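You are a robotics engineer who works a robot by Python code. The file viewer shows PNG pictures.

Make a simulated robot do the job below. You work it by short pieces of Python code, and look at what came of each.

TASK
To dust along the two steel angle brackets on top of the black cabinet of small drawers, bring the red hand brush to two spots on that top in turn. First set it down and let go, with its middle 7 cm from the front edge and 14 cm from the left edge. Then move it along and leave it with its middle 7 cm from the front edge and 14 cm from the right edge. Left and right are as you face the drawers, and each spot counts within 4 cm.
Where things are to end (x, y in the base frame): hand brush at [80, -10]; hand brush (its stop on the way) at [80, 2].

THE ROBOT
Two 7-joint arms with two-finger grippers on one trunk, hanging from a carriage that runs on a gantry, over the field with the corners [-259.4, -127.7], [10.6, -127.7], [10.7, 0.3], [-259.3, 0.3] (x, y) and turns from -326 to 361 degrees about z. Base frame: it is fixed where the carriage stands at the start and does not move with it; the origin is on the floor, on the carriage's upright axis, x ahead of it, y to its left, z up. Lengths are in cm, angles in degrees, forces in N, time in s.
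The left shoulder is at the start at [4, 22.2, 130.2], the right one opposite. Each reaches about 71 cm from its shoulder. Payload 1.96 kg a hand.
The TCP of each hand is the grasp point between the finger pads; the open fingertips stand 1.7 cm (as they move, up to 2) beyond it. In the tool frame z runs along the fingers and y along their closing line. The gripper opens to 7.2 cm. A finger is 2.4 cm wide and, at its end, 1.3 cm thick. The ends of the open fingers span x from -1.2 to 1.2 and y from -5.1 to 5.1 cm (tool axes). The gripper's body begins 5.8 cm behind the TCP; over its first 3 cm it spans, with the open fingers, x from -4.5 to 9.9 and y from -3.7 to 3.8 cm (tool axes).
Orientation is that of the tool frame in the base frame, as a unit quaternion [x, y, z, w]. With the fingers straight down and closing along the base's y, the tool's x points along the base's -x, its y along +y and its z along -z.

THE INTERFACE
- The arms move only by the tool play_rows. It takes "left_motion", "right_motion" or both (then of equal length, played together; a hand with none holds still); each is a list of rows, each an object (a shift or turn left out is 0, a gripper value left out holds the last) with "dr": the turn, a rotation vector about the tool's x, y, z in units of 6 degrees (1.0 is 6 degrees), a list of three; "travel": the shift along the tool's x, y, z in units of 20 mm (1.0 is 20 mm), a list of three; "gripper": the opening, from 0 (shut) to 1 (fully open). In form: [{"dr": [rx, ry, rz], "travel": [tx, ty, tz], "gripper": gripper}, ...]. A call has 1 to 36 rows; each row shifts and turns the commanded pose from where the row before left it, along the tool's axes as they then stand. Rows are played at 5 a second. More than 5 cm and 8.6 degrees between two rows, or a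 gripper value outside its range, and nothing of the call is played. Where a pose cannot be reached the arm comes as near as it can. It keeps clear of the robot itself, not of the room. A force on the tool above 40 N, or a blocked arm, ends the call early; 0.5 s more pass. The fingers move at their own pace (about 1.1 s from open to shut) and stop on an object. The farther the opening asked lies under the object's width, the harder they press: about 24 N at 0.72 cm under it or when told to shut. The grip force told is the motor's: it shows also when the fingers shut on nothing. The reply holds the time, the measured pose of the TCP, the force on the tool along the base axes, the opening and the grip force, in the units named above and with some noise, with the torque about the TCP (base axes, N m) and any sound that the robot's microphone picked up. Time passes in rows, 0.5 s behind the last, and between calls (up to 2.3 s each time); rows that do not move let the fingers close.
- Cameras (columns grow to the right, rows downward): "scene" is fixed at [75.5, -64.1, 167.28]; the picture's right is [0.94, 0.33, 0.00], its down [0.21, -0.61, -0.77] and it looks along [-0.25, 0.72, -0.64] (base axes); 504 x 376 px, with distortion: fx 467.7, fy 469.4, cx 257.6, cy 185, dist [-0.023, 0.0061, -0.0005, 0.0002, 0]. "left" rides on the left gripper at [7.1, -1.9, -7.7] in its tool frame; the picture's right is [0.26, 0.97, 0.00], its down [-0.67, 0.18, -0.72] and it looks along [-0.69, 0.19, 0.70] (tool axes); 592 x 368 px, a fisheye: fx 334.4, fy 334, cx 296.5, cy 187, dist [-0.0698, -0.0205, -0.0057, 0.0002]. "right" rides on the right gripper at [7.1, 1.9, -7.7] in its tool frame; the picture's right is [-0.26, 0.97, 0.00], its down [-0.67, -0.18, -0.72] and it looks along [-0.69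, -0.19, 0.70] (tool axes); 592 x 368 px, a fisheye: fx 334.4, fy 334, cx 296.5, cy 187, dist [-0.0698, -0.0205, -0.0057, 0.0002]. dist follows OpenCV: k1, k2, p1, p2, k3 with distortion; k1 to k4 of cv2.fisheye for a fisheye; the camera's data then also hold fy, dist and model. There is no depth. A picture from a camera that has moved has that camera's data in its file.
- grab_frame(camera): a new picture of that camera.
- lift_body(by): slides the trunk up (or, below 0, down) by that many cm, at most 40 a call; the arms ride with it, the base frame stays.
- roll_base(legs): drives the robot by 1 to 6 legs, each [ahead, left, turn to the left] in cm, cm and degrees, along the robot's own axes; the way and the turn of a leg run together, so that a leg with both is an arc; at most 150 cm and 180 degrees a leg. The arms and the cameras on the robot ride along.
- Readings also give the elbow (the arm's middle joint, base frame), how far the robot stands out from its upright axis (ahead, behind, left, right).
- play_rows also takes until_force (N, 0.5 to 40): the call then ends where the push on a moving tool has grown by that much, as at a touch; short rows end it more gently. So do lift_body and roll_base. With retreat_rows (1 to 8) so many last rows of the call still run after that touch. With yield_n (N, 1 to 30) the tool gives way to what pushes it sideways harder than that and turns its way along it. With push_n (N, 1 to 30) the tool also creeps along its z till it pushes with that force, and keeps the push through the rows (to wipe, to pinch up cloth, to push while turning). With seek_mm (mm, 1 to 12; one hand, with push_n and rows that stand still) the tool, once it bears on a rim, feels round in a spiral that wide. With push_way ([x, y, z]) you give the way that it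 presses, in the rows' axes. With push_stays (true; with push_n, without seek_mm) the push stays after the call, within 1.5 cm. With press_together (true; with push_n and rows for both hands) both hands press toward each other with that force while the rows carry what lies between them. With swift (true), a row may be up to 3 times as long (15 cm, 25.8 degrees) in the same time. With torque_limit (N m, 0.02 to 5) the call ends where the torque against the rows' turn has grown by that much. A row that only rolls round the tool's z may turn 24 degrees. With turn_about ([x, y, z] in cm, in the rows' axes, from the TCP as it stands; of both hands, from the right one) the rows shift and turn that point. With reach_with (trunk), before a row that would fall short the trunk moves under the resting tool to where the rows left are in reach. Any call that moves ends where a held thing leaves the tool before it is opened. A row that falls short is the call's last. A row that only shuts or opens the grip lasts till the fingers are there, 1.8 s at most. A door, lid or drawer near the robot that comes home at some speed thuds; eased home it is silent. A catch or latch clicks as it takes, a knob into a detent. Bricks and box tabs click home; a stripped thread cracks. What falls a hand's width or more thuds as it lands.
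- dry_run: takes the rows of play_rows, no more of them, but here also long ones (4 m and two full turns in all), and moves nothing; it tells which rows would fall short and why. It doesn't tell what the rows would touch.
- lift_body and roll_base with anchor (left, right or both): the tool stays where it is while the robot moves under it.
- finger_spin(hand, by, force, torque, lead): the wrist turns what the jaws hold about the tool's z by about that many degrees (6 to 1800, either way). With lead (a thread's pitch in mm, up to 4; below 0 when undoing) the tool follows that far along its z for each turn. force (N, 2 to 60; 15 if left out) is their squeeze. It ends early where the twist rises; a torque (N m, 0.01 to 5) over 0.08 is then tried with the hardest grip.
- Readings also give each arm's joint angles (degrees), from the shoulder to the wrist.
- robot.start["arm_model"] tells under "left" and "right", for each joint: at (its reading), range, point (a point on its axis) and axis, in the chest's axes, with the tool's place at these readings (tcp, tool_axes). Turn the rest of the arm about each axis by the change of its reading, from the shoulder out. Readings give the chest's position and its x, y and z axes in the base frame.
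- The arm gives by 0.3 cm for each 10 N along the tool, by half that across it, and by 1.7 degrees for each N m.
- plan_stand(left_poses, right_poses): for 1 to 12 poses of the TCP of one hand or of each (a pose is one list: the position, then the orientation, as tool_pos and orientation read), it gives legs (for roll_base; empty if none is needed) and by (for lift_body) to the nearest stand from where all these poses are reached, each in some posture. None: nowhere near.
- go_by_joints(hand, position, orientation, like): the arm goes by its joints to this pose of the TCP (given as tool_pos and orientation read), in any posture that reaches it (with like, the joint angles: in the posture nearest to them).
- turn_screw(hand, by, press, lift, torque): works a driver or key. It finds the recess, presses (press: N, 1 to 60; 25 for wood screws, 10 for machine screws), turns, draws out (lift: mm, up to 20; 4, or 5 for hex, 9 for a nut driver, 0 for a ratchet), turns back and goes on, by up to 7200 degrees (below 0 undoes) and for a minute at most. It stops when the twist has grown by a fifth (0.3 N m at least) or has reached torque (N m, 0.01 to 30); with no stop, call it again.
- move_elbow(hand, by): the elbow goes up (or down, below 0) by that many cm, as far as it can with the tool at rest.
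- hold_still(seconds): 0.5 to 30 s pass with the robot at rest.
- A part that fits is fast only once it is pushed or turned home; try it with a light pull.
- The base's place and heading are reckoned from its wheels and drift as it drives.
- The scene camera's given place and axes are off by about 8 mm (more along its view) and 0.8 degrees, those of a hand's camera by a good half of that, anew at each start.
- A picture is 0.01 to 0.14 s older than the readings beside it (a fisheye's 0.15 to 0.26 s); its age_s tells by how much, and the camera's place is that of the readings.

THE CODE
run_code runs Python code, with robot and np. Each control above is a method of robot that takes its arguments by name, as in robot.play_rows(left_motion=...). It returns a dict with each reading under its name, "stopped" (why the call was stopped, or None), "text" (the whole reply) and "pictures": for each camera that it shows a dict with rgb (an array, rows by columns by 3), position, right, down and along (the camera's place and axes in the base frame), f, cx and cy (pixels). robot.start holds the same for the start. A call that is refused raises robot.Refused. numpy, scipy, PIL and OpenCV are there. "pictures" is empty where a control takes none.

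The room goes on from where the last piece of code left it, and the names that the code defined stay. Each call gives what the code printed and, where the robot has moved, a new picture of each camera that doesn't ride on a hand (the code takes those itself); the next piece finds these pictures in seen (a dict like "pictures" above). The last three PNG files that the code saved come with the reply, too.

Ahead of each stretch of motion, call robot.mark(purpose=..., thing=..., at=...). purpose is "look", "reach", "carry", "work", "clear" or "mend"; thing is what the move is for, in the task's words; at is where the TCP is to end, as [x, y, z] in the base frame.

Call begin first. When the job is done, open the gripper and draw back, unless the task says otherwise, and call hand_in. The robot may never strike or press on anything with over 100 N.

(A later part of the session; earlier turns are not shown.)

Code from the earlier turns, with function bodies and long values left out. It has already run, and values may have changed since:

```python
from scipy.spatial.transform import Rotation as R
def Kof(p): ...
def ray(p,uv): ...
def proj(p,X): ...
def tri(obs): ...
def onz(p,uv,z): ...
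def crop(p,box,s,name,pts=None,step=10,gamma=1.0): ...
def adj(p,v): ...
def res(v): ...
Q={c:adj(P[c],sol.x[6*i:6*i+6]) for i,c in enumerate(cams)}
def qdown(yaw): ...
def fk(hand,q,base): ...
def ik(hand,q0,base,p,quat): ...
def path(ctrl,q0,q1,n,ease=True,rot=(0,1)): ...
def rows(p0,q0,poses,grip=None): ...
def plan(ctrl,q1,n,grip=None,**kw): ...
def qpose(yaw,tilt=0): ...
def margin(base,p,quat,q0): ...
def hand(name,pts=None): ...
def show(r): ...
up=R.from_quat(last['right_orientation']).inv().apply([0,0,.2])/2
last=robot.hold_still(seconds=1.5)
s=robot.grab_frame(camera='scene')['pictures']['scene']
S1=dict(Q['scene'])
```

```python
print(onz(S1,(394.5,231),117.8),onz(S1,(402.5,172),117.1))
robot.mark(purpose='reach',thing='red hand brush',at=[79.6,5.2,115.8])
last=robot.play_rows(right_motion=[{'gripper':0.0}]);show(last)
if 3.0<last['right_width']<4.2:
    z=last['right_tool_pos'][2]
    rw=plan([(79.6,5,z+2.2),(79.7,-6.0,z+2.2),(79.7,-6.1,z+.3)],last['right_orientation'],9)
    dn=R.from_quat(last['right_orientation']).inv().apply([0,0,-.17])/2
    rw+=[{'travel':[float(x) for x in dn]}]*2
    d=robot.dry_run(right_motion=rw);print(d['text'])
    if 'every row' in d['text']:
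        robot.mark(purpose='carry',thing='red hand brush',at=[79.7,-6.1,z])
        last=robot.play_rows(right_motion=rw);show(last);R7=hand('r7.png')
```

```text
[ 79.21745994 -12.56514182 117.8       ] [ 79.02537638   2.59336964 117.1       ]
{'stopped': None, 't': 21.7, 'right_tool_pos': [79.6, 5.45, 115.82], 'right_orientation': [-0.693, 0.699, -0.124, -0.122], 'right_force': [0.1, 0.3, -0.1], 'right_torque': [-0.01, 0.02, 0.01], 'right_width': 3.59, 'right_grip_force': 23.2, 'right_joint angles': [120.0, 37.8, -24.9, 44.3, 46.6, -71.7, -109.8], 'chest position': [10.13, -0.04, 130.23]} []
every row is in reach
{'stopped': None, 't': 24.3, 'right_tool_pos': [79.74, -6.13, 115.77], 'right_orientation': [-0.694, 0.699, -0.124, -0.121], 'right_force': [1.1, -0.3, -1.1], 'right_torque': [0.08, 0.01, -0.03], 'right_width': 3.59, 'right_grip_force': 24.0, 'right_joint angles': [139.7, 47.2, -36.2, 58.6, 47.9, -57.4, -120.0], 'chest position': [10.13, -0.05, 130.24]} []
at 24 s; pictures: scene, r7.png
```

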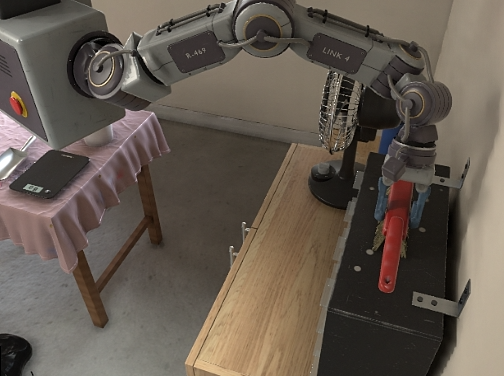

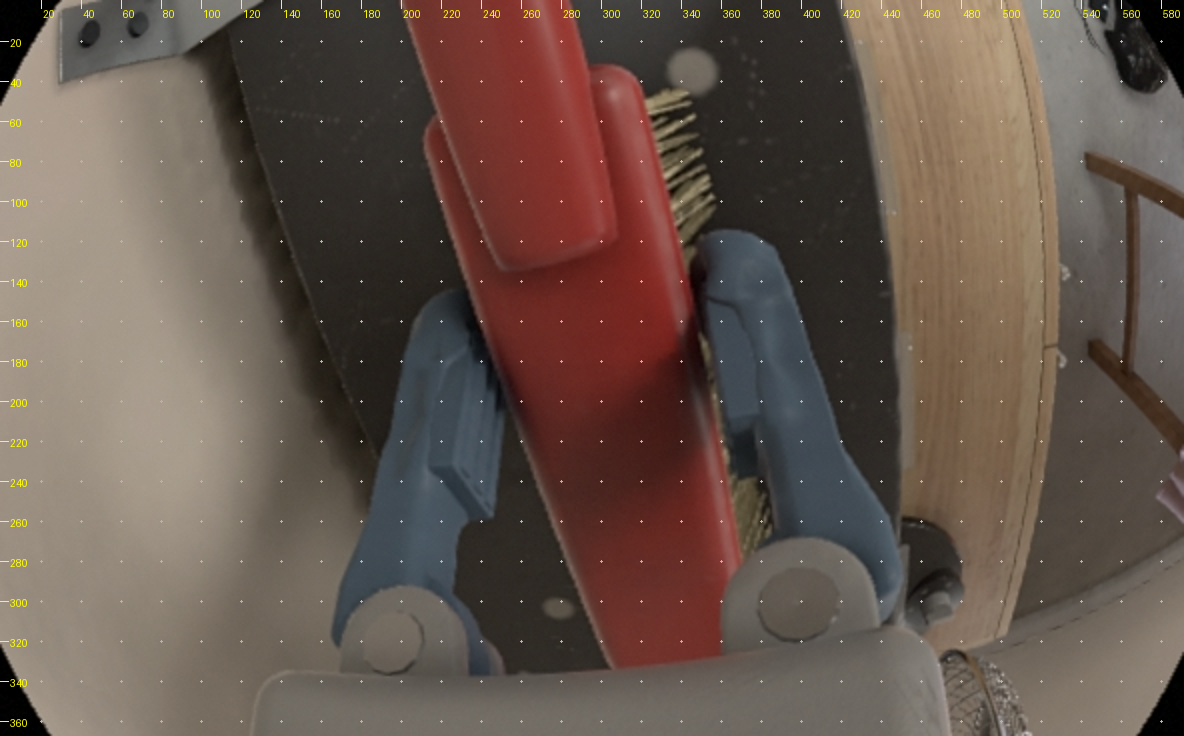

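```python
end=(66,1,128)
rw=[{'gripper':1.0}]+plan([(79.7,-3,126),end],last['right_orientation'],9,grip=1.0)
d=robot.dry_run(right_motion=rw);print(d['text'])
print(np.array([p for p,_ in path([last['right_tool_pos'],(79.7,-5,120),(79,-3,126),end],last['right_orientation'],last['right_orientation'],9)]).round(1))
rw=[{'gripper':1.0}]+plan([(79.7,-5,120),(79,-3,126),end],last['right_orientation'],9,grip=1.0)
d=robot.dry_run(right_motion=rw);print(d['text'])
if 'every row' in d['text']:
    robot.mark(purpose='clear',thing='red hand brush',at=list(end))
    last=robot.play_rows(right_motion=rw);show(last);R8=hand('r8.png')
    s=robot.grab_frame(camera='scene')['pictures']['scene'];S2=dict(Q['scene']);S2['rgb']=s['rgb']
    crop(S2,(320,130,480,345),5,'c1.png',gamma=.7,pts=[(79.5,-9.5,117.1)])
```

```text
every row is in reach
[[ 79.7  -6.  116.4]
 [ 79.7  -5.4 118.2]
 [ 79.5  -4.5 121.3]
 [ 78.2  -3.2 124.5]
 [ 75.   -1.9 126.1]
 [ 71.4  -0.7 127. ]
 [ 68.4   0.2 127.6]
 [ 66.6   0.8 127.9]
 [ 66.    1.  128. ]]
every row is in reach
{'stopped': None, 't': 27.4, 'right_tool_pos': [66.13, 0.9, 128.09], 'right_orientation': [-0.694, 0.698, -0.124, -0.121], 'right_force': [0.2, 0.3, 0.5], 'right_torque': [-0.05, 0.0, 0.02], 'right_width': 7.19, 'right_grip_force': 0.1, 'right_joint angles': [167.8, 21.2, -29.6, 94.1, 66.7, -59.2, -114.8], 'chest position': [10.13, -0.05, 130.25]} []
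at 27 s; pictures: scene, r8.png, c1.png
```

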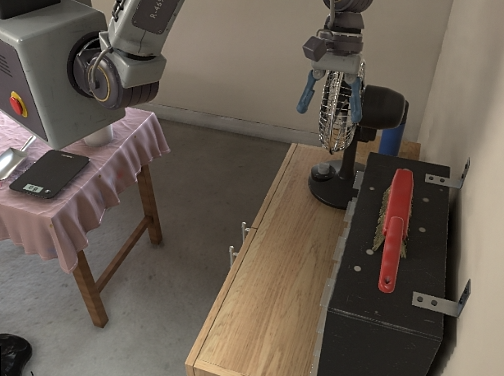

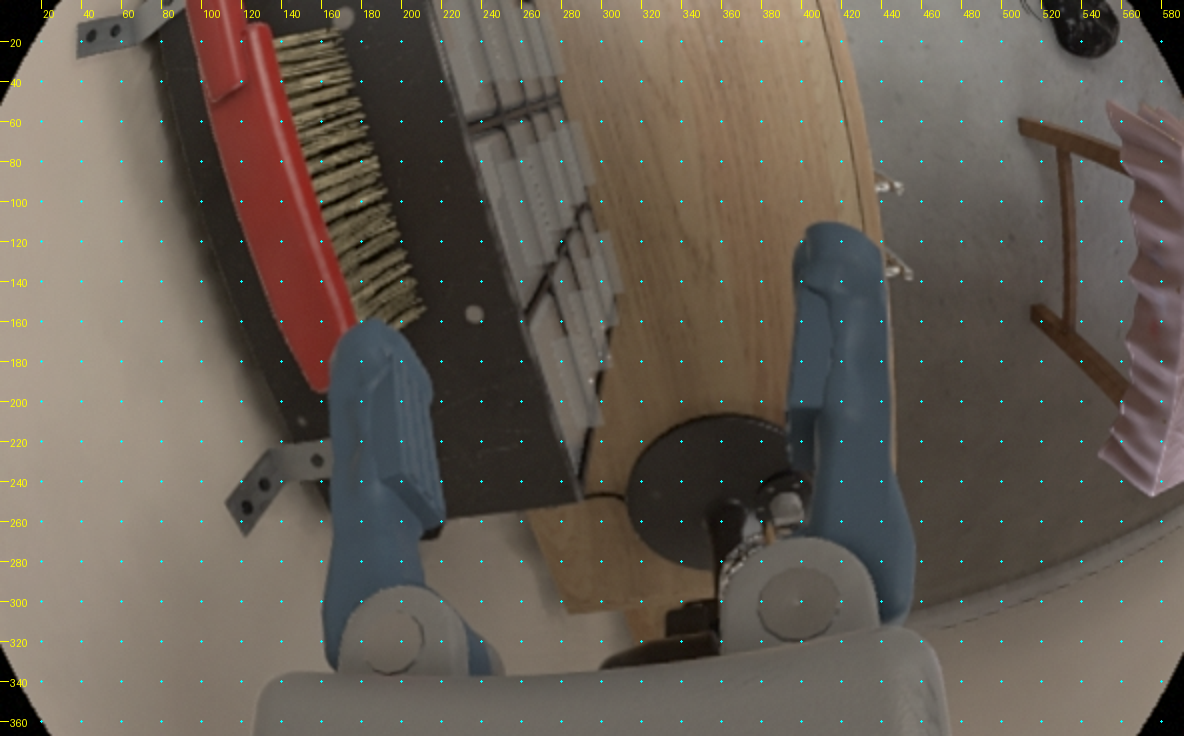

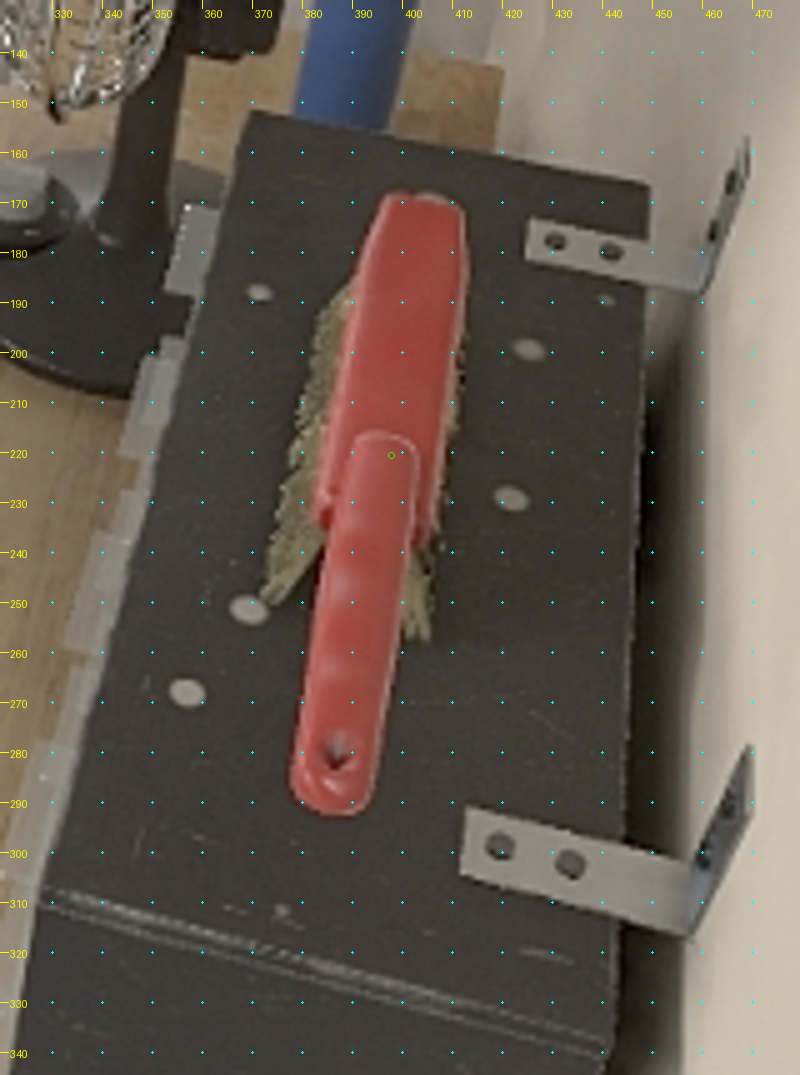

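```python
a=onz(S2,(404.5,169),116.8);b=onz(S2,(385.5,290.5),117.8);m=(a+b)/2
print(a.round(1),b.round(1),m.round(1),'front',round(m[0]-72.45,1),'right',round(m[1]+23.15,1))
```

```text
[ 79.3   3.9 116.8] [ 79.3 -23.6 117.8] [ 79.3  -9.8 117.3] front 6.8 right 13.3
at 27 s; pictures: none, as the robot has not moved
```

Request:
hand_in()

```text
Handed in.
```

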